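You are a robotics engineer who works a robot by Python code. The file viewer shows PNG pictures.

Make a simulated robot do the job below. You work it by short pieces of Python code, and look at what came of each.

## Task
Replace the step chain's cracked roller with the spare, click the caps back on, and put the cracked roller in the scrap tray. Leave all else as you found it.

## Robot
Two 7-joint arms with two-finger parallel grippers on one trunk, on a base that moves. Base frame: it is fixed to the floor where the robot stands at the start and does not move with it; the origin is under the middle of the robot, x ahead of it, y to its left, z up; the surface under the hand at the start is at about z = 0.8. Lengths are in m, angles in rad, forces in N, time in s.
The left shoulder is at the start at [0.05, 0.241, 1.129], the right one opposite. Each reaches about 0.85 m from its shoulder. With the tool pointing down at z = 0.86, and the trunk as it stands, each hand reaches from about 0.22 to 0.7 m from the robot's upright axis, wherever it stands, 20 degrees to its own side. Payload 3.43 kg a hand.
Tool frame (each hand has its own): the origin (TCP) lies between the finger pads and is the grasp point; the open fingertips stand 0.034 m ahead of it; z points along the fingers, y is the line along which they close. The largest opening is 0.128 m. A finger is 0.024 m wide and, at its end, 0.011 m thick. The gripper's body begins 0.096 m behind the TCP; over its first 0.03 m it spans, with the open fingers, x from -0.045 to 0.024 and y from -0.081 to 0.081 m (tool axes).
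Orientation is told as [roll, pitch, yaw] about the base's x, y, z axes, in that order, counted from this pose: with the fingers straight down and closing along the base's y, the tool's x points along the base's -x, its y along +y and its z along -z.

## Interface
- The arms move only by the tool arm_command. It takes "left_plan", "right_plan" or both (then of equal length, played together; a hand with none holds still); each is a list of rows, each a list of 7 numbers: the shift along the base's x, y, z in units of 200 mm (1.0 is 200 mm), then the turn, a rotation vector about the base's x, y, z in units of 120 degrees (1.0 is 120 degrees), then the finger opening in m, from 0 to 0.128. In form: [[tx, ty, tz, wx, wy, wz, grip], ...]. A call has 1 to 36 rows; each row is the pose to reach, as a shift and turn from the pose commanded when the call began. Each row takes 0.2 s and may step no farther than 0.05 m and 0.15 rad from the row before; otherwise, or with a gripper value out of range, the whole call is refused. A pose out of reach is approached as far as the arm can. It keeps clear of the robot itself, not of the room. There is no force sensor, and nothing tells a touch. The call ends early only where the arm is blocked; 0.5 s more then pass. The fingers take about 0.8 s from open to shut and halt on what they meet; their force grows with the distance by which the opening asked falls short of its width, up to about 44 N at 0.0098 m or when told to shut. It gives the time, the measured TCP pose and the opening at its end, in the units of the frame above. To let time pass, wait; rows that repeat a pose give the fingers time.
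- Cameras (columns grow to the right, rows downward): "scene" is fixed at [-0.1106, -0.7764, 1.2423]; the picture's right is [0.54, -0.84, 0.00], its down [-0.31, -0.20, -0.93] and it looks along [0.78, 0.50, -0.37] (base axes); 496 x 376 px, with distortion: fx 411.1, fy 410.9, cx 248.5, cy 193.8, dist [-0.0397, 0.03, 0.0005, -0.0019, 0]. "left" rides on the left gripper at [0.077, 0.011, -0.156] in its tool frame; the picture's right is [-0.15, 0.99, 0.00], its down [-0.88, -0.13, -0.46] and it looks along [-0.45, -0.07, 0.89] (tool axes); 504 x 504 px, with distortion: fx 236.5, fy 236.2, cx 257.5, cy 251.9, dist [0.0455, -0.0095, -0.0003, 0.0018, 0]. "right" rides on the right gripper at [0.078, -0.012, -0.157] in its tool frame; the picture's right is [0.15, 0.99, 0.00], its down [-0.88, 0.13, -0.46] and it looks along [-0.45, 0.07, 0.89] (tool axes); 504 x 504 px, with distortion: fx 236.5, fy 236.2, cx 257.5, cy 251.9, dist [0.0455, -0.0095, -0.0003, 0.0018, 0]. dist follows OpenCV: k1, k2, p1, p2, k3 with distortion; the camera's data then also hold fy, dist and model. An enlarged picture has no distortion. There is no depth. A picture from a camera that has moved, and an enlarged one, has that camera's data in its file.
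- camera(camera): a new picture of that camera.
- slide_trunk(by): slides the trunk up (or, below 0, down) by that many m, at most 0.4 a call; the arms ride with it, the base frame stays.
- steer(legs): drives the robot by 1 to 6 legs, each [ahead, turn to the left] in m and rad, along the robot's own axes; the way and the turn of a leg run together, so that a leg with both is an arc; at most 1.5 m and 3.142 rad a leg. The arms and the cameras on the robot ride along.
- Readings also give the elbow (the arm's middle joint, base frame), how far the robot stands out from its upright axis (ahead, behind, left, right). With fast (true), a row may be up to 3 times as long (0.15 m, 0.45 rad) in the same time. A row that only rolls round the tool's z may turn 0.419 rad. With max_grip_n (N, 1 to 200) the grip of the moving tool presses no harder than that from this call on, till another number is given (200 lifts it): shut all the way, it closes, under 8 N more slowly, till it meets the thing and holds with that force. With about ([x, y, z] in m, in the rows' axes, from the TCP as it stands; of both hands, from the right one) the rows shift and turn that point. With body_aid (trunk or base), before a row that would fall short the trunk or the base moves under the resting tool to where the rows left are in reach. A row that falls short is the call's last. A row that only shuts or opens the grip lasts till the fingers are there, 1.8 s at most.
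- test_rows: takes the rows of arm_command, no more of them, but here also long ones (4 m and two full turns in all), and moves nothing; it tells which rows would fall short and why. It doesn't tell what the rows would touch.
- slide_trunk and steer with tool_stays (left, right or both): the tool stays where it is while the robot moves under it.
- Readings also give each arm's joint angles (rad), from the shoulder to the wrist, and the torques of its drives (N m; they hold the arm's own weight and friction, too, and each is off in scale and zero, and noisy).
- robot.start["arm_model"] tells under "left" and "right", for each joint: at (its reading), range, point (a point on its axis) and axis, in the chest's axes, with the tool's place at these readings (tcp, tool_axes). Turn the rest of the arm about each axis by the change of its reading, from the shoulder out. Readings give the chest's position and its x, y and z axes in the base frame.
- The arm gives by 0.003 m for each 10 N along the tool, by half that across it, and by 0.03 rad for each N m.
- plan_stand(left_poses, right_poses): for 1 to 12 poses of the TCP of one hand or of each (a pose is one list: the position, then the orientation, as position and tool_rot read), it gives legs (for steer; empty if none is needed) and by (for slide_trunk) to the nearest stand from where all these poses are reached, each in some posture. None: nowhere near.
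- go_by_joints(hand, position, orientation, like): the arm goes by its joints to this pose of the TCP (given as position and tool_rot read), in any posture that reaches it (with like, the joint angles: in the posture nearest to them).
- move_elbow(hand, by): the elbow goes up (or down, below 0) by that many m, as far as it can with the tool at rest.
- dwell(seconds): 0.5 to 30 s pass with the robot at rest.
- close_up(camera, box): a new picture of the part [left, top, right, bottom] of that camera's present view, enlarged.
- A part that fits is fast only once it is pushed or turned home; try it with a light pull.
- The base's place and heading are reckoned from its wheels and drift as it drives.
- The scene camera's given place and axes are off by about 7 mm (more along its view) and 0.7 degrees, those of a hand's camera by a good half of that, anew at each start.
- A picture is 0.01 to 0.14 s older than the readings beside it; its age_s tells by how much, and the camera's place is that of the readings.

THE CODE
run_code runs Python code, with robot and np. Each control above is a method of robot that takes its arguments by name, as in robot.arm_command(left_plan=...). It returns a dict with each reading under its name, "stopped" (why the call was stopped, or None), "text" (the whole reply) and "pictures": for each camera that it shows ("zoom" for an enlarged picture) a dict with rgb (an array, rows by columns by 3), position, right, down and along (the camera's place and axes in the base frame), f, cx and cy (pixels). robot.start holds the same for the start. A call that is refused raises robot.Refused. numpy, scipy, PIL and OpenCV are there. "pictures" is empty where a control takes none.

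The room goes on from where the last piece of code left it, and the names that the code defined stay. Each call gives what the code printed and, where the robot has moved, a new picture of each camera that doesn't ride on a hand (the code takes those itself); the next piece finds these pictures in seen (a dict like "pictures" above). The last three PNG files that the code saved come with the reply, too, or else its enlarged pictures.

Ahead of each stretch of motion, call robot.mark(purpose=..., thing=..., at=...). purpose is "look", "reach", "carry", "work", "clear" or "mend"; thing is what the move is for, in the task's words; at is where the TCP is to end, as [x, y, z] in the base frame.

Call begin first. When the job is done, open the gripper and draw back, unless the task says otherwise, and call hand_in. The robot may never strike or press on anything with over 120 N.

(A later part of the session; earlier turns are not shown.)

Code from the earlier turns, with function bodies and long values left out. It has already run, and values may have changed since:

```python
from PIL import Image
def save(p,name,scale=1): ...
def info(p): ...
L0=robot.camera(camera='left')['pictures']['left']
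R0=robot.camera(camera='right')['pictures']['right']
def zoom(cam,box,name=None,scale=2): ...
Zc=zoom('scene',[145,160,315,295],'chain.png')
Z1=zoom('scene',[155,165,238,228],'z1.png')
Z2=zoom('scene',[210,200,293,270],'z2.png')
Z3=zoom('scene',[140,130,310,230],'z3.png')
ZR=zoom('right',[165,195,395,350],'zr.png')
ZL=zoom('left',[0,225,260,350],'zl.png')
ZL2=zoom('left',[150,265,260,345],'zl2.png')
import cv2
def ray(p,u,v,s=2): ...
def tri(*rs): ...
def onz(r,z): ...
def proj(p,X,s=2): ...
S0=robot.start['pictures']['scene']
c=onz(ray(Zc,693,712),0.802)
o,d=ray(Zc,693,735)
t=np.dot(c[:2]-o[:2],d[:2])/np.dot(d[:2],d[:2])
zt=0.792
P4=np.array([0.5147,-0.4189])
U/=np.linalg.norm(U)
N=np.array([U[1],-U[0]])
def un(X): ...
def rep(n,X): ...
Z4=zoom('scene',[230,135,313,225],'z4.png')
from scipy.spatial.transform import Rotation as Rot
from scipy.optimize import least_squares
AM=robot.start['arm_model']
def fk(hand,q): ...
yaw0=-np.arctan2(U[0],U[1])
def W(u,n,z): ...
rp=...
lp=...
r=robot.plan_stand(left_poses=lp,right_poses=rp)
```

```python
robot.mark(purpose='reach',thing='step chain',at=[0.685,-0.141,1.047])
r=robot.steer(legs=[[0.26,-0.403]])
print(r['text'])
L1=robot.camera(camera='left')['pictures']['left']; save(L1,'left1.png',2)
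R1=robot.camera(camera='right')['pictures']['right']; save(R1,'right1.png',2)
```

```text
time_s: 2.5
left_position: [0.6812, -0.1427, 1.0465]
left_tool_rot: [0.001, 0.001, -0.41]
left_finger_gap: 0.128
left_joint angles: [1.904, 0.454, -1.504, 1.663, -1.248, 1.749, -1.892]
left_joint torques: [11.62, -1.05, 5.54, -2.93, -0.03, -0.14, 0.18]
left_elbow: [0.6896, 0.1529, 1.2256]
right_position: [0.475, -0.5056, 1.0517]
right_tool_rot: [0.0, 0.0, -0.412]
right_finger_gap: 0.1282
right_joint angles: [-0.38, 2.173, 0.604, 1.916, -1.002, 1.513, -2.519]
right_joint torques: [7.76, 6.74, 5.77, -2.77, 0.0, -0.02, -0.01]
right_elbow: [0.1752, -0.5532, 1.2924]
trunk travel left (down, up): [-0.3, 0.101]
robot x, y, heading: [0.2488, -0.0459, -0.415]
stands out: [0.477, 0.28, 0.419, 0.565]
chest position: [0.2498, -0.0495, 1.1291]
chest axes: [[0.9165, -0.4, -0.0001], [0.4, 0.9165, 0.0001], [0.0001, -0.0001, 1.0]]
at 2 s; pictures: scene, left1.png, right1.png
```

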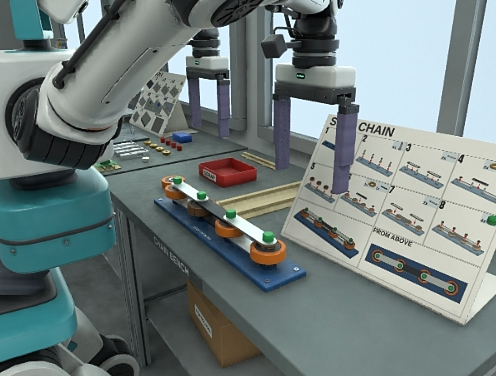

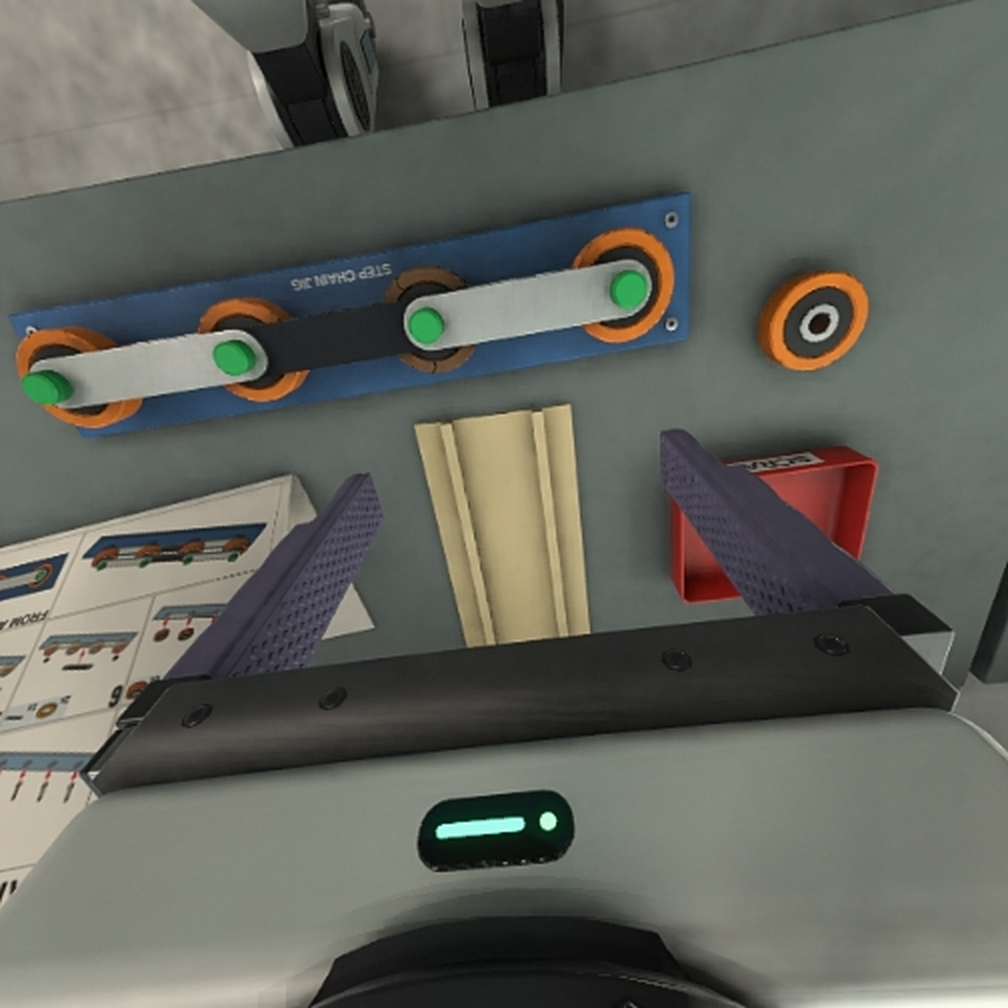

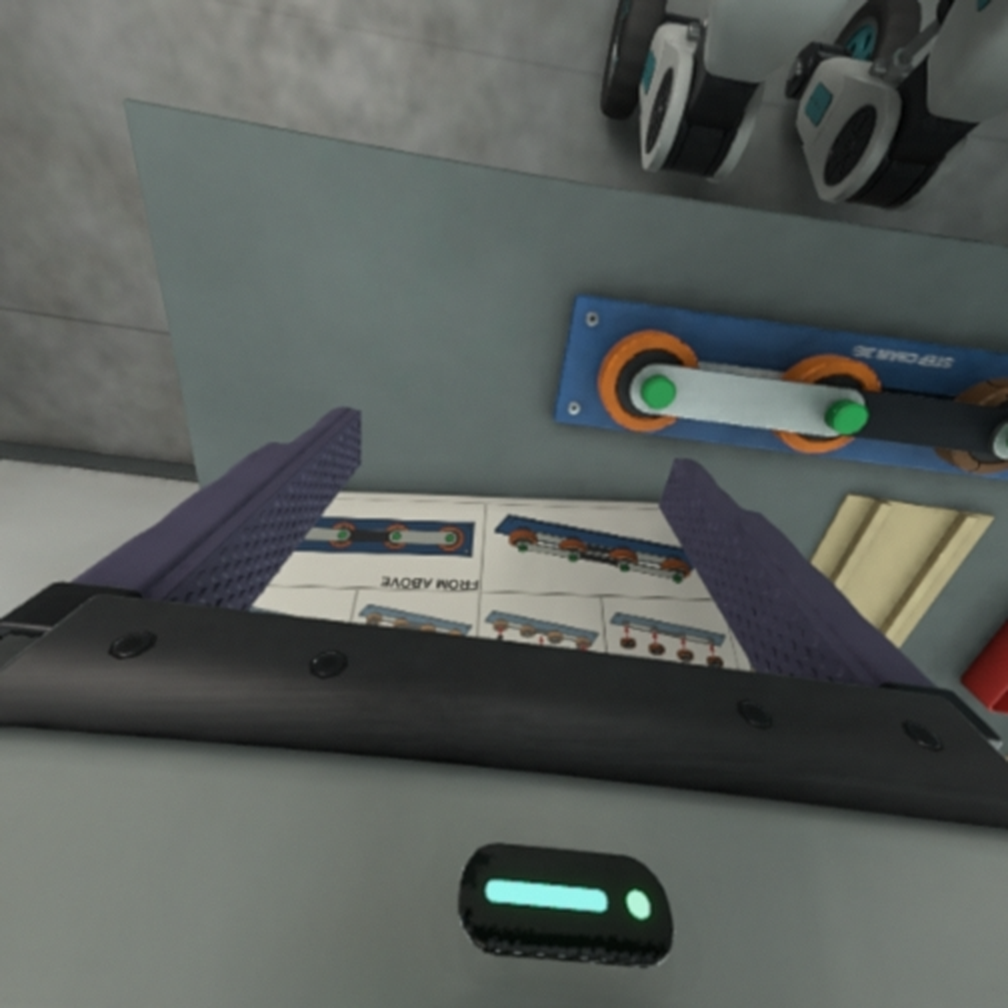

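```python
import pickle
def zat(cam,u,v,half=42,name=None,s=2):
    Wd,Hd=(496,376) if cam=='scene' else (504,504)
    hy=half*Hd/Wd
    l=min(max(u-half,0),Wd-2*half);t=min(max(v-hy,0),Hd-2*hy)
    return zoom(cam,[int(l),int(t),int(l+2*half),int(t+2*hy)],name,s)
def mosaic(ps,name,cols=2):
    ims=[np.asarray(p['rgb']) if isinstance(p,dict) else p for p in ps]
    h=max(i.shape[0] for i in ims);w=max(i.shape[1] for i in ims)
    rows=(len(ims)+cols-1)//cols
    M=np.zeros((rows*h,cols*w,3),np.uint8)
    for k,i in enumerate(ims): M[(k//cols)*h:(k//cols)*h+i.shape[0],(k%cols)*w:(k%cols)*w+i.shape[1]]=i
    Image.fromarray(M).save(name)
st1=r
A={}
A['L1']=zat('left',322,138);A['L2']=zat('left',213,162);A['L3']=zat('left',118,178);A['L4']=zat('left',30,190)
mosaic([A['L1'],A['L2'],A['L3'],A['L4']],'mL.png')
A['R4']=zat('right',315,185);A['R3']=zat('right',420,205);A['Lsp']=zat('left',407,160);A['Lrest']=zat('left',250,245,50)
mosaic([A['R4'],A['R3'],A['Lsp'],A['Lrest']],'mR.png')
A['S1']=zat('scene',182,190);A['S2']=zat('scene',205,205);A['S3']=zat('scene',232,222);A['S4']=zat('scene',270,255)
mosaic([A['S1'],A['S2'],A['S3'],A['S4']],'mS.png')
print(info(A['L1']),info(A['R4']))
```

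```text
{'position': [0.6143, -0.1018, 1.2046], 'right': [0.5275, 0.8496, -0.0007], 'down': [0.7566, -0.4695, 0.4552], 'along': [0.3864, -0.2406, -0.8904], 'f': 1435.8, 'cx': -133.0, 'cy': 932.5, 'age_s': 0.107} {'position': [0.398, -0.4856, 1.2086], 'right': [0.2631, 0.9648, 0.0003], 'down': [0.8583, -0.2342, 0.4566], 'along': [0.4406, -0.1199, -0.8896], 'f': 1431.7, 'cx': -92.2, 'cy': 653.3, 'age_s': 0.113}
at 2 s; pictures: mL.png, mR.png, mS.png
```

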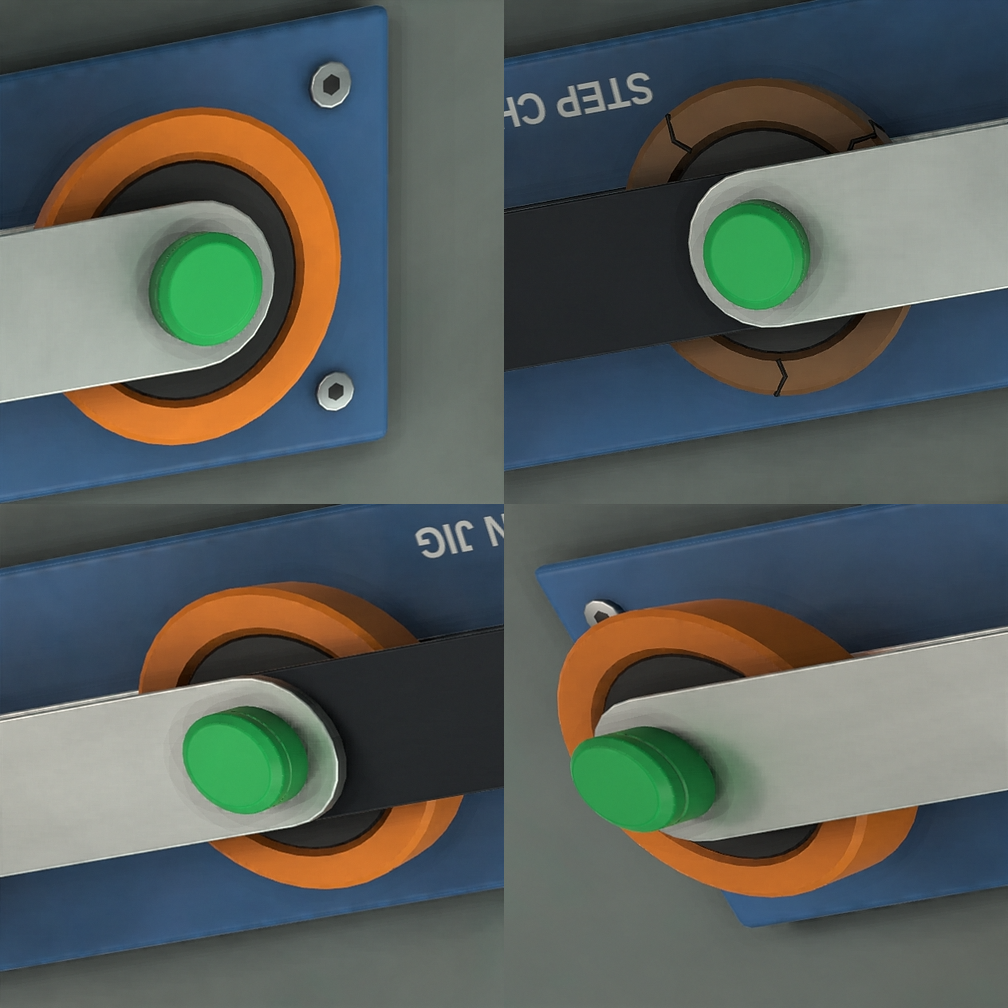

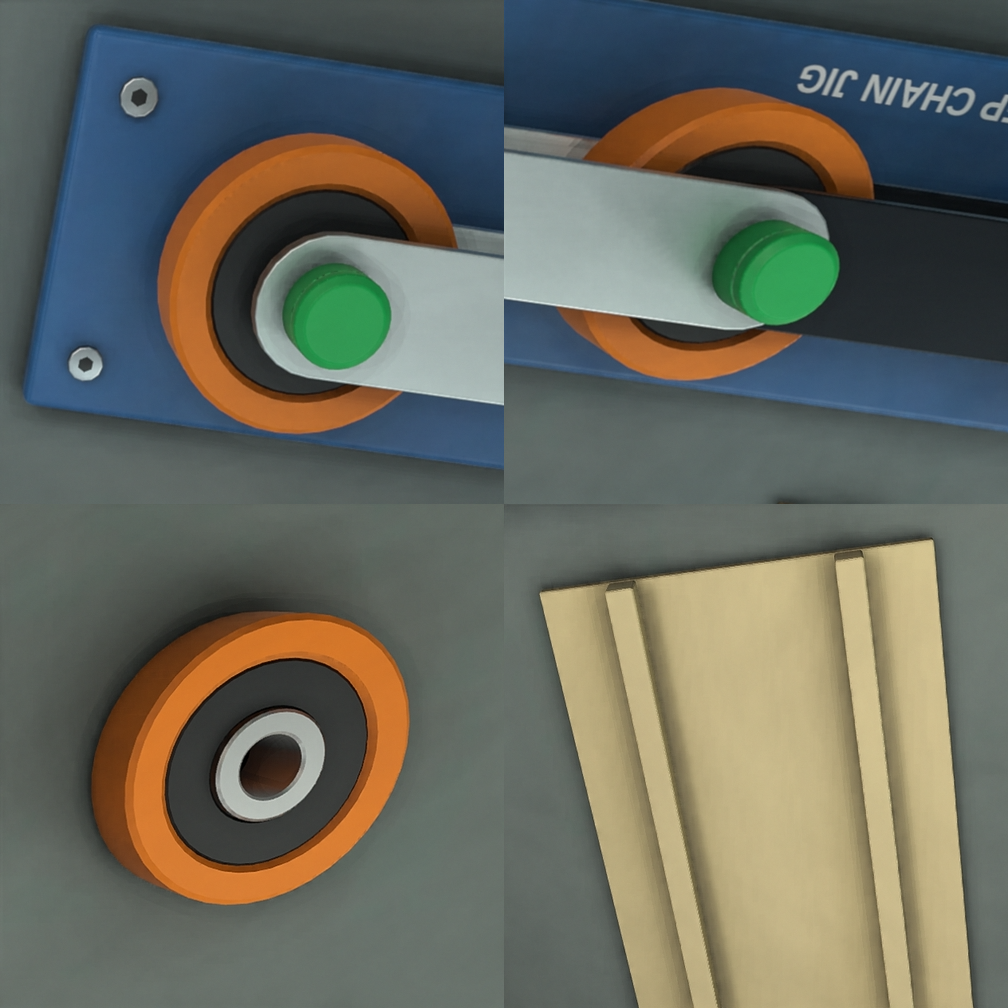

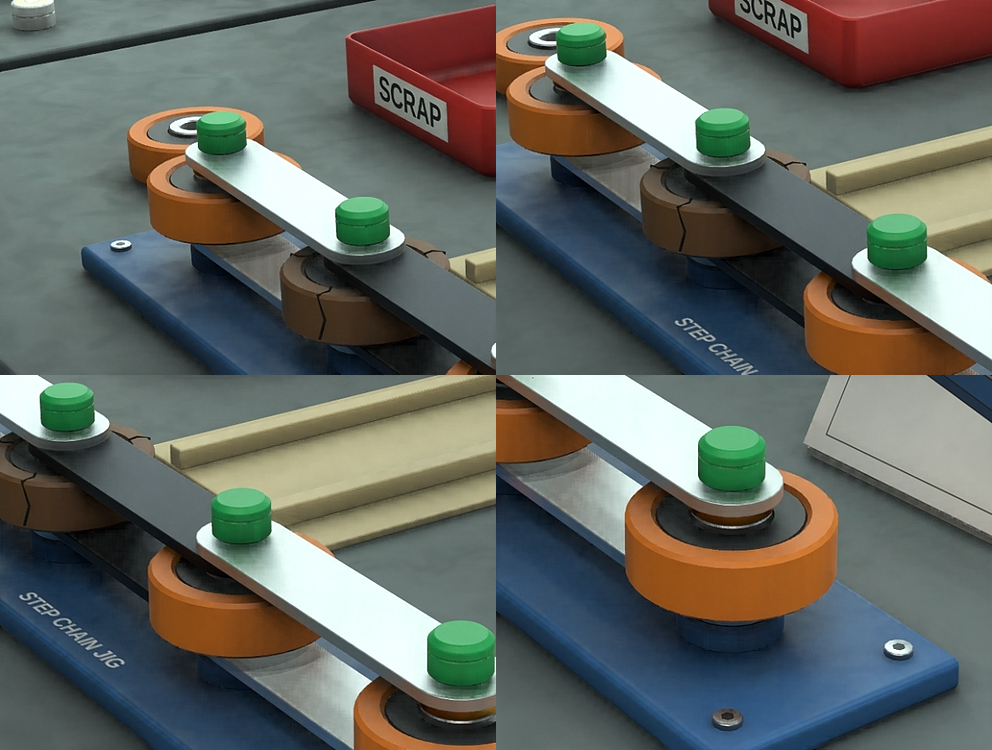

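```python
A['Lf1']=zat('left',170,268);A['Lf2']=zat('left',352,245);A['Rf1']=zat('right',160,232);A['Rf2']=zat('right',355,258)
def Rtool(rpy): return Rot.from_euler('xyz',rpy).as_matrix()@np.diag([-1.,1,-1])
def tpose(st,h): return np.array(st[h+'_position']),Rtool(st[h+'_tool_rot'])
def draw(p,pts,col=(255,0,0),img=None,r=2,closed=None):
    im=np.ascontiguousarray(np.asarray(p['rgb']).copy() if img is None else img)
    uv=proj(p,np.array(pts),1)
    if closed is None:
        for u,v in uv: cv2.circle(im,(int(round(u*16)),int(round(v*16))),r*16,col,1,cv2.LINE_AA,4)
    else: cv2.polylines(im,[np.round(uv*16).astype(np.int32)],closed,col,1,cv2.LINE_AA,4)
    return im
ims=[]
for k,h,sg in [('Lf1','left',-1),('Lf2','left',1),('Rf1','right',-1),('Rf2','right',1)]:
    t,R=tpose(st1,h);g=st1[h+'_finger_gap']/2
    pts=[t+R@np.array([x,sg*g,z]) for x,z in [(-0.012,-0.03),(-0.012,0.034),(0.012,0.034),(0.012,-0.03)]]
    ims.append(draw(A[k],pts,closed=False))
    print(k,R.T@(np.array(A[k]['position'])-t),R.T@np.array(A[k]['along']),R.T@np.array(A[k]['right']))
mosaic(ims,'mF.png')
mosaic([A[k] for k in ('Lf1','Lf2','Rf1','Rf2')],'mF0.png')
print(st1['left_position'],st1['left_tool_rot'],A['Lf1']['position'])
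```

```text
Lf1 [ 0.0778  0.011  -0.158 ] [-0.4512 -0.0675  0.8899] [-0.1451  0.9895  0.0015]
Lf2 [ 0.0778  0.011  -0.158 ] [-0.4512 -0.0675  0.8899] [-0.1451  0.9895  0.0015]
Rf1 [ 0.0786 -0.0125 -0.1569] [-0.4517  0.0666  0.8896] [ 0.1453  0.9894 -0.0003]
Rf2 [ 0.0786 -0.0125 -0.1569] [-0.4517  0.0666  0.8896] [ 0.1453  0.9894 -0.0003]
[0.6812, -0.1427, 1.0465] [0.001, 0.001, -0.41] [ 0.6143 -0.1018  1.2046]
at 2 s; pictures: mF.png, mF0.png
```

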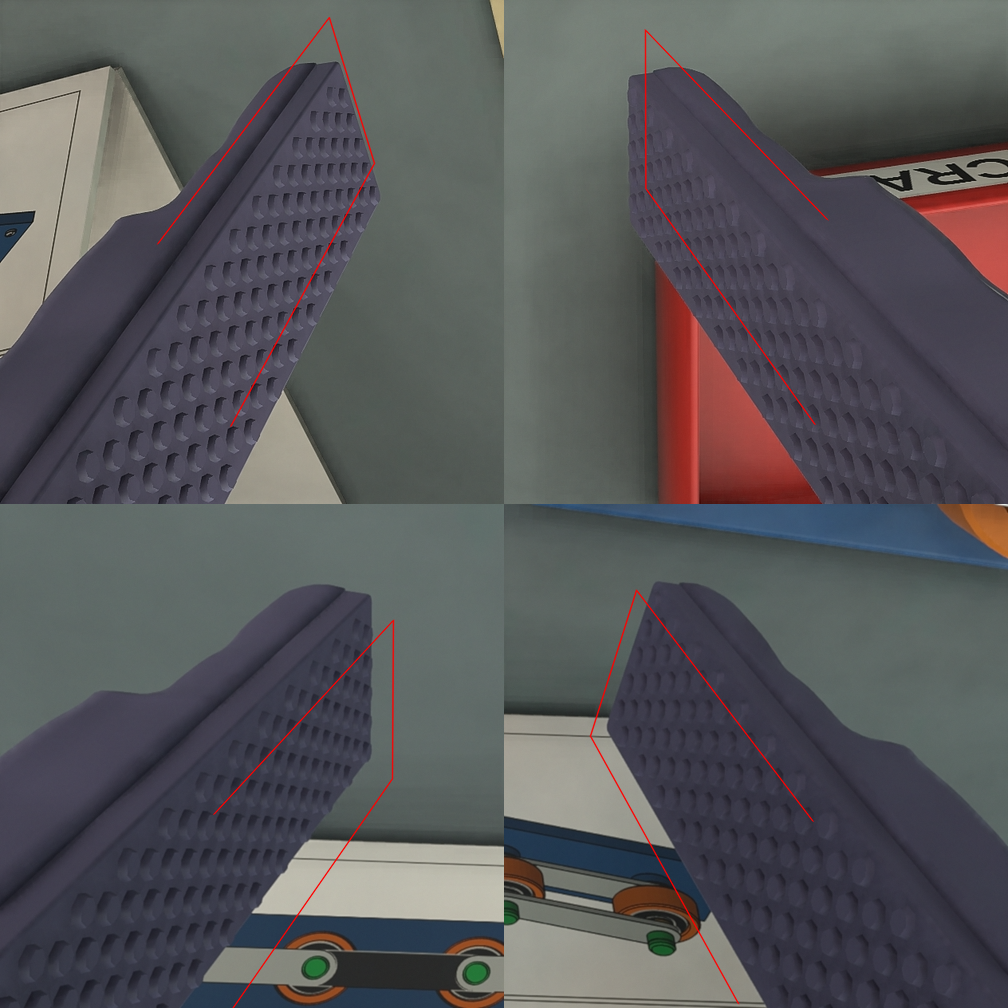

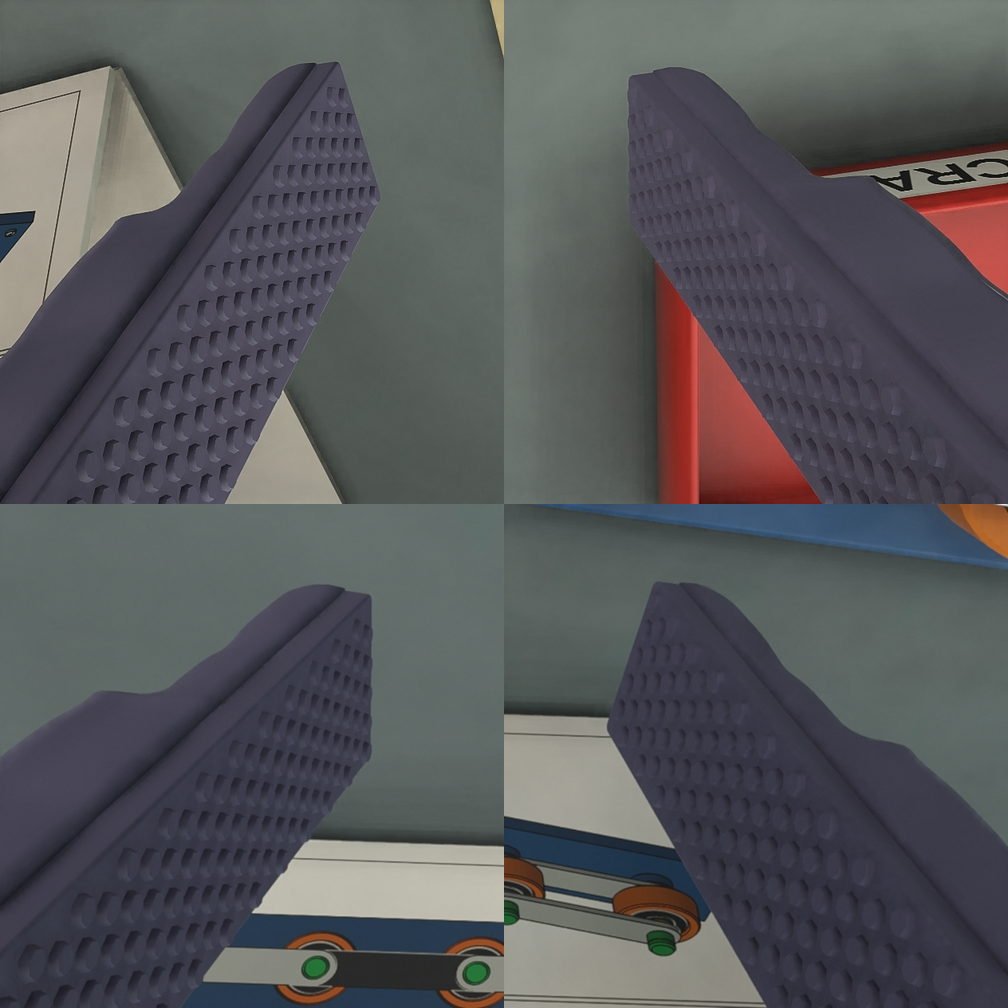

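```python
r=robot.camera(camera='left');print(r.keys(),r['text'],info(r['pictures']['left']))
print([a for a in dir(robot) if not a.startswith('_')])
for st,p,h in [(robot.start,L0,'left'),(st1,L1,'left'),(robot.start,R0,'right'),(st1,R1,'right')]:
    t,R=tpose(st,h);print(h,R.T@(np.array(p['position'])-t),R.T@np.array(p['right']),R.T@np.array(p['down']),R.T@np.array(p['along']), p['position'],st[h+'_position'])
    pf,Rf,_=fk(h,st[h+'_joint angles']);C=np.array(st['chest axes']).T;print('  fk',C@pf+st['chest position'])
r=robot.test_rows(left_plan=[[0,0,0,0,0,0,0.128]]);print(r.keys(),r['text'])
```

```text
dict_keys(['stopped', 'text', 'taken', 'pictures']) taken {'position': [0.6143, -0.1018, 1.2046], 'right': [0.5275, 0.8496, -0.0007], 'down': [0.7566, -0.4695, 0.4552], 'along': [0.3864, -0.2406, -0.8904], 'f': 236.5, 'cx': 257.5, 'cy': 251.9, 'fy': 236.2, 'dist': [0.0455, -0.0095, -0.0003, 0.0018, 0.0], 'model': 'radial', 'age_s': 0.107}
['Refused', 'start']
left [ 0.0787  0.0101 -0.1565] [-0.1458  0.9893 -0.0004] [-0.88   -0.13   -0.4568] [-0.4519 -0.0662  0.8895] [0.3543 0.0969 1.2039] [0.4328, 0.0868, 1.0473]
  fk [0.432  0.0854 1.0496]
left [ 0.0778  0.011  -0.158 ] [-0.1451  0.9895  0.0015] [-0.8806 -0.1285 -0.4562] [-0.4512 -0.0675  0.8899] [ 0.6143 -0.1018  1.2046] [0.6812, -0.1427, 1.0465]
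  fk [ 0.6803 -0.1435  1.048 ]
right [ 0.0772 -0.0123 -0.1572] [ 0.1444  0.9895 -0.0015] [-0.8806  0.1278 -0.4562] [-0.4513  0.0673  0.8898] [ 0.311  -0.3405  1.2092] [0.3882, -0.3284, 1.052]
  fk [ 0.3878 -0.3297  1.0534]
right [ 0.0786 -0.0125 -0.1569] [ 0.1453  0.9894 -0.0003] [-0.8803  0.1291 -0.4566] [-0.4517  0.0666  0.8896] [ 0.398  -0.4856  1.2086] [0.475, -0.5056, 1.0517]
  fk [ 0.4739 -0.5063  1.0525]
dict_keys(['stopped', 'text', 'every row is in reach', 'pictures']) every row is in reach
at 2 s; pictures: scene
```

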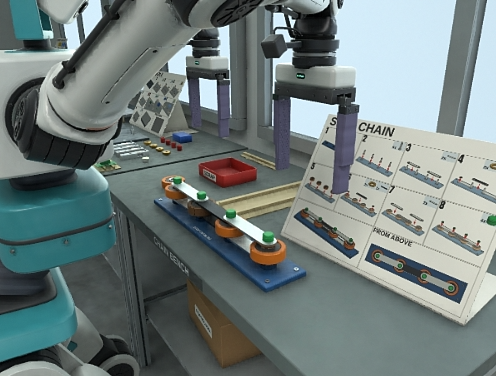

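```python
from scipy import ndimage as ndi
def nomcam(h):
    s=1 if h=='left' else -1
    rt=np.array([-s*0.1452,0.9894,0]);al=np.array([-0.4515,-s*0.0665,0.8898]);al/=np.linalg.norm(al);rt-=al*(rt@al);rt/=np.linalg.norm(rt)
    return np.array([0.078,s*0.0115,-0.157]),np.stack([rt,np.cross(al,rt),al],1)
def campose(p): 
    R=np.stack([p['right'],p['down'],p['along']],1);u,_,vt=np.linalg.svd(R);return np.array(p['position'],float),u@vt
def station(st,p,h):
    t1,R1=tpose(st,h);c,Rc=campose(p);cn,Rn=nomcam(h);R2=Rc@Rn.T
    R=Rot.from_matrix([R1,R2]).mean([0.3,0.7]).as_matrix()
    t2=c-R@cn
    return (t1+t2)/2,R
def pc(p,c,Rc,X):
    q=(np.atleast_2d(X)-c)@Rc
    return np.stack([p['f']*q[:,0]/q[:,2]+p['cx'],p['f']*q[:,1]/q[:,2]+p['cy']],1)
def greenmask(p,uv):
    a=np.asarray(p['rgb']).astype(float);g=(a[...,1]-a[...,0])/(a[...,1]+a[...,0]+20)
    m=(g>0.24)&(a[...,1]>a[...,2]*1.15)
    m=ndi.binary_opening(ndi.binary_fill_holes(ndi.binary_closing(m,iterations=2)),iterations=2)
    lab,n=ndi.label(m);cs=ndi.center_of_mass(m,lab,range(1,n+1));sz=ndi.sum(m,lab,range(1,n+1))
    k=np.argmin([np.hypot(c[1]-uv[0],c[0]-uv[1])+(1e4 if s<300 else 0) for c,s in zip(cs,sz)])
    return lab==k+1
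ANG=np.linspace(0,2*np.pi,16,endpoint=False);DIR=np.stack([np.cos(ANG),np.sin(ANG)],1)
def support(m):
    v,u=np.nonzero(m);return (np.stack([u,v],1)@DIR.T).max(0)+0.3
TH=np.linspace(0,2*np.pi,72,endpoint=False);CIR=np.stack([np.cos(TH),np.sin(TH),0*TH],1)
def cappts(top,R,H,ch,ax=np.eye(3)):
    return top+np.vstack([CIR*(R-ch),CIR*R-[0,0,ch],CIR*R-[0,0,H]])@ax.T
ST={} # name -> (hand,t,R,epoch)
ST['L0']=('left',*station(robot.start,L0,'left'),0);ST['R0']=('right',*station(robot.start,R0,'right'),0)
ST['L1']=('left',*station(st1,L1,'left'),1);ST['R1']=('right',*station(st1,R1,'right'),1)
SIL=[] # (station,pic,cap,support)
for s,p,k,uv in [('L1',A['L1'],1,(207,290)),('L1',A['L2'],2,(252,254)),('L1',A['L3'],3,(245,255)),('L1',A['L4'],4,(140,275)),('R1',A['R4'],4,(337,316)),('R1',A['R3'],3,(272,272)),
   ('S',A['S1'],1,(221,132)),('S',A['S2'],2,(227,132)),('S',A['S3'],3,(241,140)),('S',A['S4'],4,(236,83)),('R0',ZR,4,(62,222)),('R0',ZR,3,(220,300)),('L0',ZL,3,(99,280))]:
    SIL.append((s,p,k,support(greenmask(p,uv))))
h2=lambda u,v:((u+.5)/2-.5,(v+.5)/2-.5)
PT=[('L1',A['L1'],'s1f',(331,85)),('L1',A['L1'],'s1b',(336,391)),('R1',A['R4'],'s4f',(139,97)),('R1',A['R4'],'s4b',(85.5,363.5)),
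 ('S',A['S1'],'s1f',(121,244)),('S',A['S4'],'s4f',(231.5,342)),('S',A['S4'],'s4b',(403,272.5)),
 ('L0',ZL2,'s1f',h2(795,440)),('L0',ZL2,'s1b',h2(737,667)),('R0',ZR,'s4f',h2(92,249)),('R0',ZR,'s4b',h2(25,389)),('L1',A['L4'],'s4f',(95,110))]
# finger pad corners: (hand,pic,gap,sign y,sign x,uv)
FG=[('left',A['Lf1'],0.128,-1,1,(337,62)),('left',A['Lf1'],0.128,-1,-1,(381,196)),('left',A['Lf2'],0.128,1,1,(125,75)),('left',A['Lf2'],0.128,1,-1,(127,212)),
    ('right',A['Rf1'],0.128,-1,1,(371,91)),('right',A['Rf1'],0.128,-1,-1,(370,236)),('right',A['Rf2'],0.128,1,1,(152,78)),('right',A['Rf2'],0.128,1,-1,(104,224))]
mosaic([cv2.resize(np.asarray(A[k]['rgb'])[y:y+252,x:x+252],None,fx=2,fy=2,interpolation=cv2.INTER_CUBIC)*np.uint8(1) for k,x,y in [('Lf1',230,30),('Lf2',60,40),('Rf1',220,50),('Rf2',40,40)]],'f.png')
im=np.array(Image.open('f.png')).astype(float);Image.fromarray(np.clip((im-30)*2.6,0,255).astype(np.uint8)).save('f.png')
```

```text
at 2 s; pictures: f.png
```

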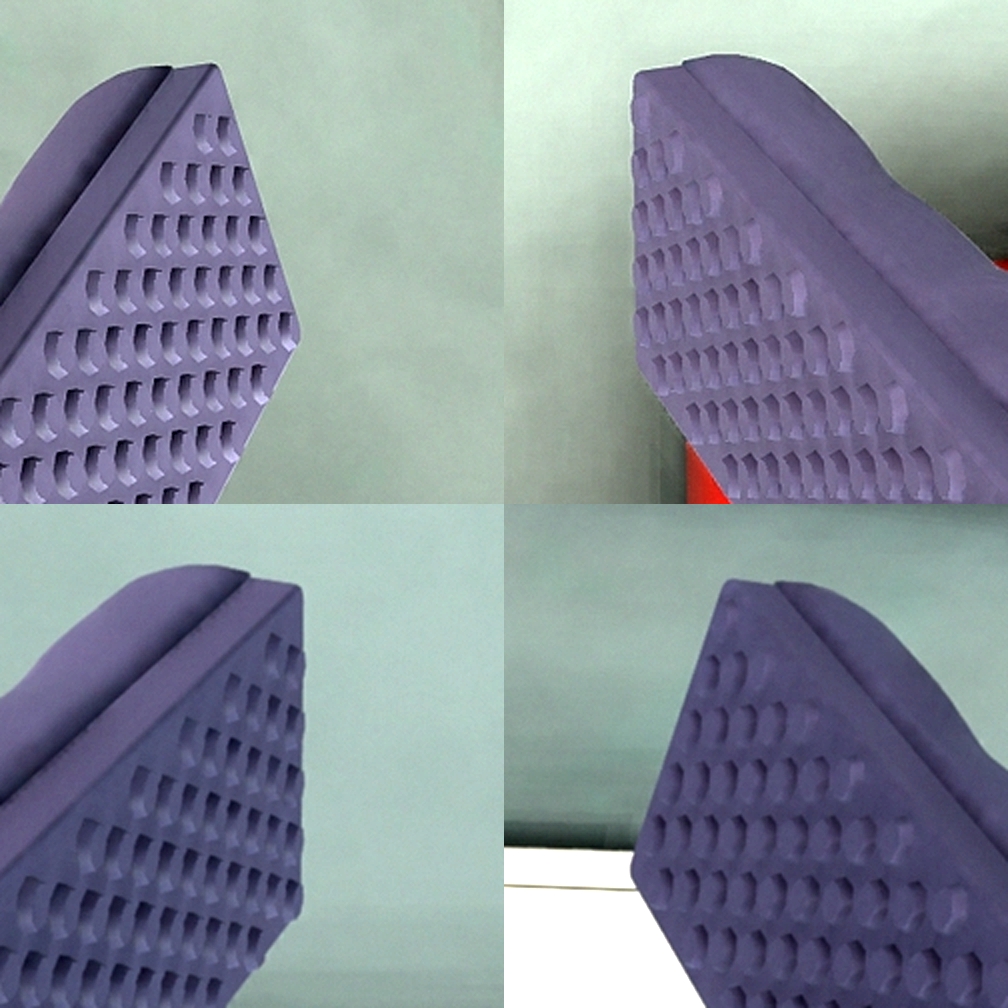

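```python
FG=[('left',A['Lf1'],0.128,-1,1,(338,61)),('left',A['Lf1'],0.128,-1,-1,(380.5,199)),('left',A['Lf2'],0.128,1,1,(126,75)),('left',A['Lf2'],0.128,1,-1,(126,223)),
    ('right',A['Rf1'],0.128,-1,1,(371.5,90)),('right',A['Rf1'],0.128,-1,-1,(369.5,257)),('right',A['Rf2'],0.128,1,1,(151.5,76.5)),('right',A['Rf2'],0.128,1,-1,(102.5,226))]
rv=lambda w:Rot.from_rotvec(w).as_matrix()
PAR={'left':np.zeros(6),'right':np.zeros(6),'S':np.zeros(6),'ep':np.zeros(3),'capdim':np.array([0.011,0.014,0.002]),'pad':np.array([0.011,0.0]),
     'zc':np.array([0.871]),'zs':np.array([0.803])}
for k in range(1,5): PAR['c%d'%k]=W(0.139*(4-k),0,0)[:2]
for n,(u,nn) in dict(s1f=(0.45,-0.036),s1b=(0.45,0.036),s4f=(-0.047,-0.036),s4b=(-0.047,0.036)).items(): PAR[n]=W(u,nn,0)[:2]
def mount(P,h):
    c,R=nomcam(h);return c+P[h][:3],rv(P[h][3:])@R
def camw(P,s):
    if s=='S':
        c,R=campose(S0);return c+P['S'][:3],rv(P['S'][3:])@R
    h,t,R,ep=ST[s];d=P['st'+s];t=t+d[:3];R=rv(d[3:])@R
    if ep==0:
        Q=rv([0,0,P['ep'][2]]);t=Q@(t-[0.25,-0.05,0])+[0.25+P['ep'][0],-0.05+P['ep'][1],0];R=Q@R
    c,Rc=mount(P,h);return t+R@c,R@Rc
def feat(P,n): return P[n] if len(P[n])==3 else np.array([*P[n],P['zs'][0]])
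def resid(P,verbose=False):
    out=[];cams={s:camw(P,s) for s in list(ST)+['S']}
    for s,p,k,sup in SIL:
        uv=pc(p,*cams[s],cappts(np.array([*P['c%d'%k],P['zc'][0]]),*P['capdim']))
        e=(uv@DIR.T).max(0)-sup;out.append(e/2.5)
        if verbose: print(s,k,np.round(e,1))
    for s,p,n,uv in PT:
        e=pc(p,*cams[s],feat(P,n))[0]-uv;out.append(e/1.0)
        if verbose: print(s,n,np.round(e,1))
    for h,p,g,sy,sx,uv in FG:
        e=pc(p,*mount(P,h),[sx*P['pad'][0],sy*(g/2+P['pad'][1]),0.034])[0]-uv;out.append(e/2.0)
        if verbose: print(h,g,sy,sx,np.round(e,1))
    for h in('left','right'): out+= [P[h][:3]/0.003,P[h][3:]/0.006]
    out+=[P['S'][:3]/0.008,P['S'][3:]/0.012,P['ep']/[0.005,0.005,0.01],P['pad'][1:]/0.001]
    for s in ST: out+=[P['st'+s][:3]/0.0005,P['st'+s][3:]/0.001]
    return np.concatenate(out)
def bundle(verbose=False):
    global PAR
    for s in ST: PAR.setdefault('st'+s,np.zeros(6))
    keys=list(PAR);sz=np.cumsum([0]+[len(PAR[k]) for k in keys])
    unp=lambda x:{k:x[sz[i]:sz[i+1]] for i,k in enumerate(keys)}
    sol=least_squares(lambda x:resid(unp(x)),np.concatenate([PAR[k] for k in keys]),x_scale=1e-3,loss='soft_l1')
    PAR=unp(sol.x);sd=unp(np.sqrt(np.diag(np.linalg.pinv(sol.jac.T@sol.jac))))
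    if verbose: resid(PAR,True)
    print('cost',sol.cost)
    for k in keys: print(k,PAR[k],'+-',sd[k])
bundle(True)
print([np.linalg.norm(PAR['c%d'%k]-PAR['c%d'%(k+1)]) for k in (1,2,3)])
```

```text
L1 1 [ 0.3  0.3  0.3 -0.6 -0.5 -1.4  1.7  1.8  0.1 -0.9 -0.1  0.1 -0.1 -0.4
  0.7  0.3]
L1 2 [-0.2 -0.4 -0.4 -0.2  0.2  0.2  0.1  0.  -0.2 -0.6 -0.7 -0.9  0.6  2.3
 -0.2 -0.4]
L1 3 [ 0.4 -0.5 -0.4 -0.8 -0.1 -0.3  0.2 -0.   0.2 -0.5 -0.3 -0.8  0.7  0.4
 -0.2 -0.3]
L1 4 [ 0.  -0.3 -0.3 -0.5  0.6 -0.3 -0.3 -0.7  0.5  0.8  0.5  0.6  1.   0.8
  0.2 -1.9]
R1 4 [ 0.1  0.2  0.5  0.3  1.1 -0.1  0.1  1.2  0.2 -0.6 -0.7 -1.   0.1 -0.1
 -0.1 -0.4]
R1 3 [-0.6 -0.6 -0.7 -1.4 -1.1 -1.9  0.1 -0.7 -1.  -1.3 -0.7 -0.9 -0.2  0.
 -1.  -1. ]
S 1 [ 0.3  0.4  1.  -0.1  0.3  0.9  1.8  1.   0.5  0.1  0.2  1.   0.3  1.1
  1.5  1.2]
S 2 [ 0.5  0.8  1.   0.2  0.2  0.5  1.   0.5  0.6 -0.   0.1 -0.4  0.1  0.5
  0.7  0.5]
S 3 [ 0.7  0.8  1.7 -0.1 -1.8  0.6  1.3  0.5 -0.4 -0.6  0.1  0.2 -0.6  0.1
  0.7  0.3]
S 4 [ 0.1  1.2 -1.7 -4.3 -0.5  0.2  0.9 -0.1 -1.  -0.9 -0.3 -1.1 -0.4 -0.3
  0.1  0.2]
R0 4 [ 1.8  0.7  1.1  0.6  1.2  1.1  1.1  0.3 -0.2  0.3  0.7 -0.1  0.4 -0.1
  0.7  1.1]
R0 3 [-0.1 -1.1 -0.3  0.5  1.9  1.3  1.1  0.6  0.7  0.8  0.6 -0.   0.2 -0.1
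  1.   0.8]
L0 3 [ 0.7  0.9  1.   0.5  1.1 -0.2 -0.2 -0.7 -0.3 -0.7 -0.2 -0.3  0.2 -0.
  0.5  0.8]
L1 s1f [0.2 0.1]
L1 s1b [0.1 0.1]
R1 s4f [-0.1 -0.7]
R1 s4b [-0.3  0.2]
S s1f [-0.3 -0.1]
S s4f [-0.3  0.2]
S s4b [-0.3 -0.4]
L0 s1f [-0.5 -0.1]
L0 s1b [-0.2 -0.2]
R0 s4f [ 0.6 -0.3]
R0 s4b [ 0.1 -0.5]
L1 s4f [0.1 1.5]
left 0.128 -1 1 [-0.5 -0.2]
left 0.128 -1 -1 [ 0.3 -0.3]
left 0.128 1 1 [-0.7 -0.4]
left 0.128 1 -1 [0.9 1. ]
right 0.128 -1 1 [-0.4  1.8]
right 0.128 -1 -1 [ 0.6 -0.9]
right 0.128 1 1 [ 0.1 -0.8]
right 0.128 1 -1 [-0.1  0.2]
cost 21.284211426027614
left [ 0.007   0.0001 -0.0042 -0.0046  0.0017  0.0025] +- [0.0014 0.0005 0.0027 0.0021 0.0035 0.0019]
right [-0.0051  0.0004  0.007   0.0046  0.0028 -0.0064] +- [0.0013 0.0008 0.0025 0.0034 0.0043 0.0021]
S [ 0.0077  0.0122 -0.0036  0.0101  0.0056 -0.0005] +- [0.0041 0.0022 0.0043 0.0027 0.005  0.003 ]
ep [-0.0014  0.0027 -0.0073] +- [0.0013 0.0014 0.0029]
capdim [0.0108 0.0129 0.0011] +- [0.0001 0.0009 0.001 ]
pad [0.0118 0.0002] +- [0.0002 0.0009]
zc [0.8781] +- [0.0028]
zs [0.811] +- [0.0027]
c1 [ 0.6611 -0.0444] +- [0.0012 0.0009]
c2 [ 0.6095 -0.1677] +- [0.0011 0.0007]
c3 [ 0.5579 -0.2906] +- [0.0011 0.0007]
c4 [ 0.5062 -0.4137] +- [0.0012 0.0007]
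s1f [0.6464 0.0104] +- [0.0013 0.0012]
s1b [ 0.7109 -0.0165] +- [0.0014 0.0011]
s4f [ 0.4557 -0.4417] +- [0.0013 0.0008]
s4b [ 0.5203 -0.469 ] +- [0.0014 0.0009]
stL0 [-0.     -0.0001 -0.0002  0.0001  0.0002  0.    ] +- [0.0005 0.0005 0.0005 0.001  0.001  0.001 ]
stR0 [ 0.      0.0002 -0.      0.0002  0.     -0.0001] +- [0.0005 0.0005 0.0005 0.001  0.001  0.001 ]
stL1 [ 0.      0.0002  0.0003 -0.0001 -0.0002 -0.    ] +- [0.0005 0.0005 0.0005 0.001  0.001  0.0009]
stR1 [-0.     -0.0002  0.     -0.0003  0.0002  0.    ] +- [0.0005 0.0005 0.0005 0.001  0.001  0.001 ]
[np.float64(0.133702970869793), np.float64(0.13330084411579515), np.float64(0.13349354572106997)]
at 2 s; pictures: none, as the robot has not moved
```

```python
def cal(p,s):
    c,R=camw(PAR,s);q=dict(p);q['position']=c;q['right'],q['down'],q['along']=R.T;return q
def frame():
    global P4,U,N,yaw0
    C=np.array([PAR['c%d'%k] for k in(4,3,2,1)]);U=C[3]-C[0];U/=np.linalg.norm(U);N=np.array([U[1],-U[0]]);P4=C[0].copy();yaw0=-np.arctan2(U[0],U[1])
frame();print(P4,U,yaw0)
l1=cal(L1,'L1');r1=cal(R1,'R1');s0=cal(S0,'S');z3=cal(Z3,'S');z4=cal(Z4,'S');z2=cal(Z2,'S');z1=cal(Z1,'S');lr=cal(A['Lrest'],'L1');lsp=cal(A['Lsp'],'L1')
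def rp(n,t): print(n,t[0],t[1],'u,n',un(t[0]))
rp('rest corner',tri(ray(lr,429,36,1),ray(z3,445,503)))
rp('rail L end top',tri(ray(lr,359,53,1),ray(z1,763,437)))
rp('rail L end top2',tri(ray(lr,333,56,1),ray(z1,783,453)))
rp('spare hub',tri(ray(lsp,271,261,1),ray(z1,217,168)))
rp('board corner',tri(ray(l1,291,473),ray(z2,803,367)))
for n,uv in dict(rc1=(37,88),rc2=(429,36)).items(): rep(n,onz(ray(lr,*uv,1),0.803))
for n,uv in dict(railR=(118,84),railL=(346,54),railRfar=(201,500),railLfar=(394,500)).items(): rep(n,onz(ray(lr,*uv,1),0.815))
for n,uv in dict(t1=(878,461),t2=(684,602),t3=(848,446)).items(): rep(n,onz(ray(l1,*uv),0.84 if n!='t3' else 0.80))
for n,uv in dict(tray_near=(487,418),tray_left=(346,342),tray_right=(679,374)).items(): rep(n,onz(ray(z3,*uv),0.80))
for n,uv in dict(edge1=(0,202),edge2=(500,100),edge3=(940,0)).items(): rep(n,onz(ray(l1,*uv),0.80))
A['Ltray']=zat('left',385,262,60,'tray.png')
print(un(np.array(st1['left_position'])),un(np.array(st1['right_position'])),un(np.array(st1['chest position'])))
# heights along pin 4's axis from the scene camera
def hz(p,xy,u,v,s=2):
    o,d=ray(p,u,v,s);t=np.dot(np.array(xy)-o[:2],d[:2])/np.dot(d[:2],d[:2]);return (o+t*d)[2]
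c4=PAR['c4'];dv=c4-z2['position'][:2];dv/=np.linalg.norm(dv)
for n,rr,uv in [('cap top',0,(672,357)),('cap bottom',0.011,(672,454)),('plate top',0.0165,(672,481)),('plate bot',0.0165,(672,502)),('washer bot',0.013,(672,517)),('roller top',0.0355,(672,571)),('roller side top',0.037,(672,588)),('roller bot',0.037,(672,689))]:
    print(n,hz(z2,c4-dv*rr,*uv))
print('roller dia',np.linalg.norm(onz(ray(z2,478,510),0.848)-onz(ray(z2,866,500),0.848)))
la=cal(A['L2'],'L1');print('plate w',un(onz(ray(la,400,138,1),0.864)),un(onz(ray(la,400,305,1),0.864)),'end',un(onz(ray(la,185,245,1),0.864)))
```

```text
[ 0.5062 -0.4137] [0.3868 0.9221] -0.3972016195120634
rest corner [ 0.7297 -0.116   0.7995] [2.3, 2.3] u,n [0.3609 0.091 ]
rail L end top [ 0.7177 -0.1372  0.8096] [0.2, 0.2] u,n [0.3367 0.0881]
rail L end top2 [ 0.7141 -0.1454  0.8087] [0.2, 0.2] u,n [0.3278 0.088 ]
spare hub [0.7684 0.0744 0.8208] [0.4, 0.4] u,n [0.5516 0.053 ]
board corner [ 0.6464 -0.365   0.8026] [0.2, 0.2] u,n [0.0992 0.1105]
rc1 [ 0.6701 -0.2401  0.803 ] u,n [0.2235 0.084 ]
rc2 [ 0.727  -0.1143  0.803 ] u,n [0.3615 0.0878]
railR [ 0.6818 -0.2117  0.815 ] u,n [0.2542 0.0838]
railL [ 0.7141 -0.1405  0.815 ] u,n [0.3323 0.086 ]
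railRfar [ 0.842  -0.2854  0.815 ] u,n [0.2483 0.2601]
railLfar [ 0.8839 -0.2188  0.815 ] u,n [0.3258 0.2729]
t1 [0.8914 0.0755 0.84  ] u,n [0.6001 0.166 ]
t2 [ 0.9447 -0.1145  0.84  ] u,n [0.4455 0.2887]
t3 [0.8934 0.0759 0.8   ] u,n [0.6013 0.1677]
tray_near [ 0.8347 -0.0674  0.8   ] u,n [0.4464 0.169 ]
tray_left [0.893  0.0737 0.8   ] u,n [0.5991 0.1682]
tray_right [ 0.9438 -0.1175  0.8   ] u,n [0.4424 0.289 ]
edge1 [ 0.3881 -0.3892  0.8   ] u,n [-0.0231 -0.1184]
edge2 [ 0.5242 -0.0568  0.8   ] u,n [ 0.3361 -0.1214]
edge3 [0.6296 0.1935 0.8   ] u,n [ 0.6076 -0.121 ]
[0.3176 0.0566] [-0.0968  0.0068] [ 0.2366 -0.3773]
cap top 0.8793481843388757
cap bottom 0.8657309991680366
plate top 0.8633205877523182
plate bot 0.8591204293056119
washer bot 0.8541588434262959
roller top 0.8560957314024524
roller side top 0.853601573985715
roller bot 0.833446498002016
roller dia 0.07065348105207
plate w [ 0.3032 -0.0176] [0.2963 0.0168] end [ 0.2508 -0.0038]
at 2 s; pictures: tray.png
```

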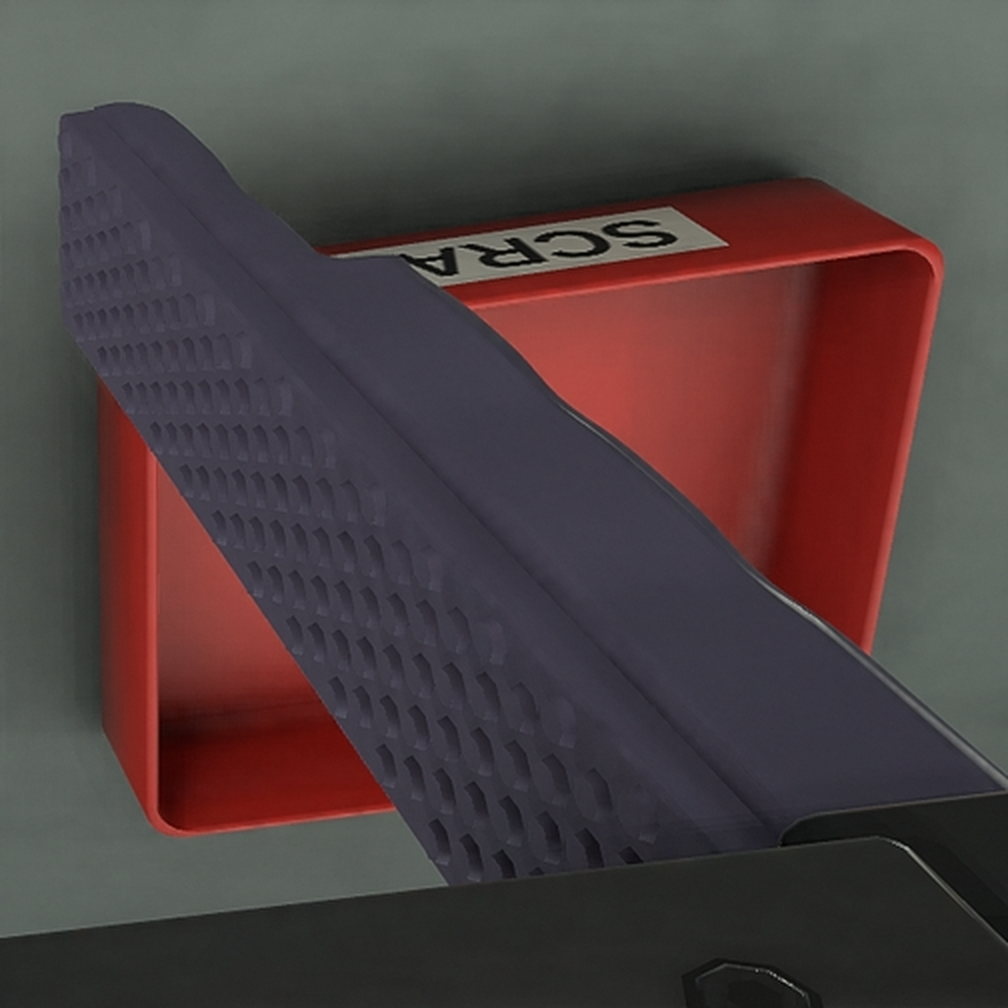

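```python
CMD={h:dict(p=ST[s][1].copy(),R=Rtool([0,0,Rot.from_matrix(ST[s][2]@np.diag([-1.,1,-1])).as_euler('xyz')[2]]),g=0.128) for h,s in(('left','L1'),('right','R1'))}
YAW={'left':yaw0+np.pi/2,'right':yaw0-np.pi/2}
LOG=[]
def line(h,p=None,R=None,g=None,n=None,v=0.03,frm=None,ease=True):
    c=frm or CMD[h];p=c['p'] if p is None else np.array(p,float);R=c['R'] if R is None else R;g=c['g'] if g is None else g
    w=Rot.from_matrix(R@c['R'].T).as_rotvec();k=1.3 if ease else 1
    if n is None: n=max(1,int(np.ceil(k*max(np.linalg.norm(p-c['p'])/v,np.linalg.norm(w)/0.145))))
    out=[]
    for i in range(1,n+1):
        s=i/n
        if ease: s=0.45*s+0.55*(3*s*s-2*s**3)
        out.append(dict(p=c['p']+s*(p-c['p']),R=rv(w*s)@c['R'],g=c['g']+(g-c['g'])*min(1,1.5*i/n)))
    return out
def rows(h,path):
    c=CMD[h]
    return [[*((q['p']-c['p'])/0.2),*(Rot.from_matrix(q['R']@c['R'].T).as_rotvec()/np.radians(120)),float(np.clip(q['g'],0,0.128))] for q in path]
def run(left=None,right=None,test=False,quiet=False,**kw):
    global last
    P={h:list(p) for h,p in(('left',left),('right',right)) if p}
    n=max(len(p) for p in P.values())
    for h in P: P[h]+= [P[h][-1]]*(n-len(P[h]))
    args={h+'_plan':[[float(x) for x in r] for r in rows(h,P[h])] for h in P}
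    if test:
        r=robot.test_rows(**args);print(n,'rows:',r['text']);return r
    r=robot.arm_command(**args,**kw);last=r
    if r['stopped']: print('STOPPED',r['stopped'],r['text'])
    for h in P:
        CMD[h]=dict(P[h][-1])
        t,R=tpose(r,h);e=t-CMD[h]['p'];w=Rot.from_matrix(R@CMD[h]['R'].T).as_rotvec()
        LOG.append((h,CMD[h]['p'].copy(),e,w,r[h+'_finger_gap'],np.array(r[h+'_joint angles']),np.array(r[h+'_joint torques'])))
        if not quiet: print(h,'t',r['time_s'],'cmd u,n,z',un(CMD[h]['p']),round(CMD[h]['p'][2],4),'err mm u,n,z',np.round(1000*np.array([e[:2]@U,e[:2]@N,e[2]]),1),'rot mrad',np.round(w*1000,1),'gap',r[h+'_finger_gap'],'\n   q',r[h+'_joint angles'],'tau',r[h+'_joint torques'],'chest z',r['chest position'][2])
    return r
def cp(k,z): return np.array([*PAR['c%d'%k],z])
RL=Rtool([0,0,YAW['left']]);RR=Rtool([0,0,YAW['right']])
pl=line('left',cp(1,0.945),RL,0.045);pr=line('right',cp(4,0.945),RR,0.045,n=len(pl))
t=run(pl,pr,test=True)
if 'every row is in reach' in t['text']:
    robot.mark(purpose='reach',thing='caps',at=cp(1,0.945).tolist())
    r=run(pl,pr);print(r['text'])
    L2=robot.camera(camera='left')['pictures']['left']; save(L2,'left1.png',2)
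    R2=robot.camera(camera='right')['pictures']['right']; save(R2,'right1.png',2)
```

```text
15 rows: every row is in reach
left t 5.9 cmd u,n,z [0.4005 0.    ] 0.945 err mm u,n,z [-0.1 -0.7  1.5] rot mrad [ 0.3 -4.5  0.4] gap 0.0447 
   q [1.873, 0.799, -1.735, 2.11, -1.365, 1.513, -0.269] tau [9.46, -2.15, 5.37, -2.67, 0.07, -0.02, 0.1] chest z 1.1296
right t 5.9 cmd u,n,z [0. 0.] 0.945 err mm u,n,z [ 1.1 -0.1 -0.8] rot mrad [-0.9  0.4 -5. ] gap 0.0446 
   q [-0.698, 2.363, 0.695, 2.114, -1.131, 1.148, -0.609] tau [9.69, 2.57, 5.12, -2.17, 0.1, -0.05, -0.05] chest z 1.1296
time_s: 5.9
left_position: [0.6604, -0.0442, 0.9465]
left_tool_rot: [-0.004, -0.002, 1.174]
left_finger_gap: 0.0447
left_joint angles: [1.873, 0.799, -1.735, 2.11, -1.365, 1.513, -0.269]
left_joint torques: [9.46, -2.15, 5.37, -2.67, 0.07, -0.02, 0.1]
left_elbow: [0.6769, 0.2549, 1.1956]
right_position: [0.5065, -0.4126, 0.9442]
right_tool_rot: [0.0, -0.001, -1.973]
right_finger_gap: 0.0446
right_joint angles: [-0.698, 2.363, 0.695, 2.114, -1.131, 1.148, -0.609]
right_joint torques: [9.69, 2.57, 5.12, -2.17, 0.1, -0.05, -0.05]
right_elbow: [0.2637, -0.5474, 1.2944]
left joints allow a turn about the tool's z of: [2.618, -3.316]
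right joints allow a turn about the tool's z of: [3.665, -2.443]
trunk travel left (down, up): [-0.3, 0.101]
robot x, y, heading: [0.2489, -0.046, -0.415]
stands out: [0.446, 0.28, 0.512, 0.522]
chest position: [0.252, -0.0485, 1.1296]
chest axes: [[0.9165, -0.4, -0.0001], [0.4, 0.9165, -0.0001], [0.0001, 0.0, 1.0]]
at 6 s; pictures: scene, left1.png, right1.png
```

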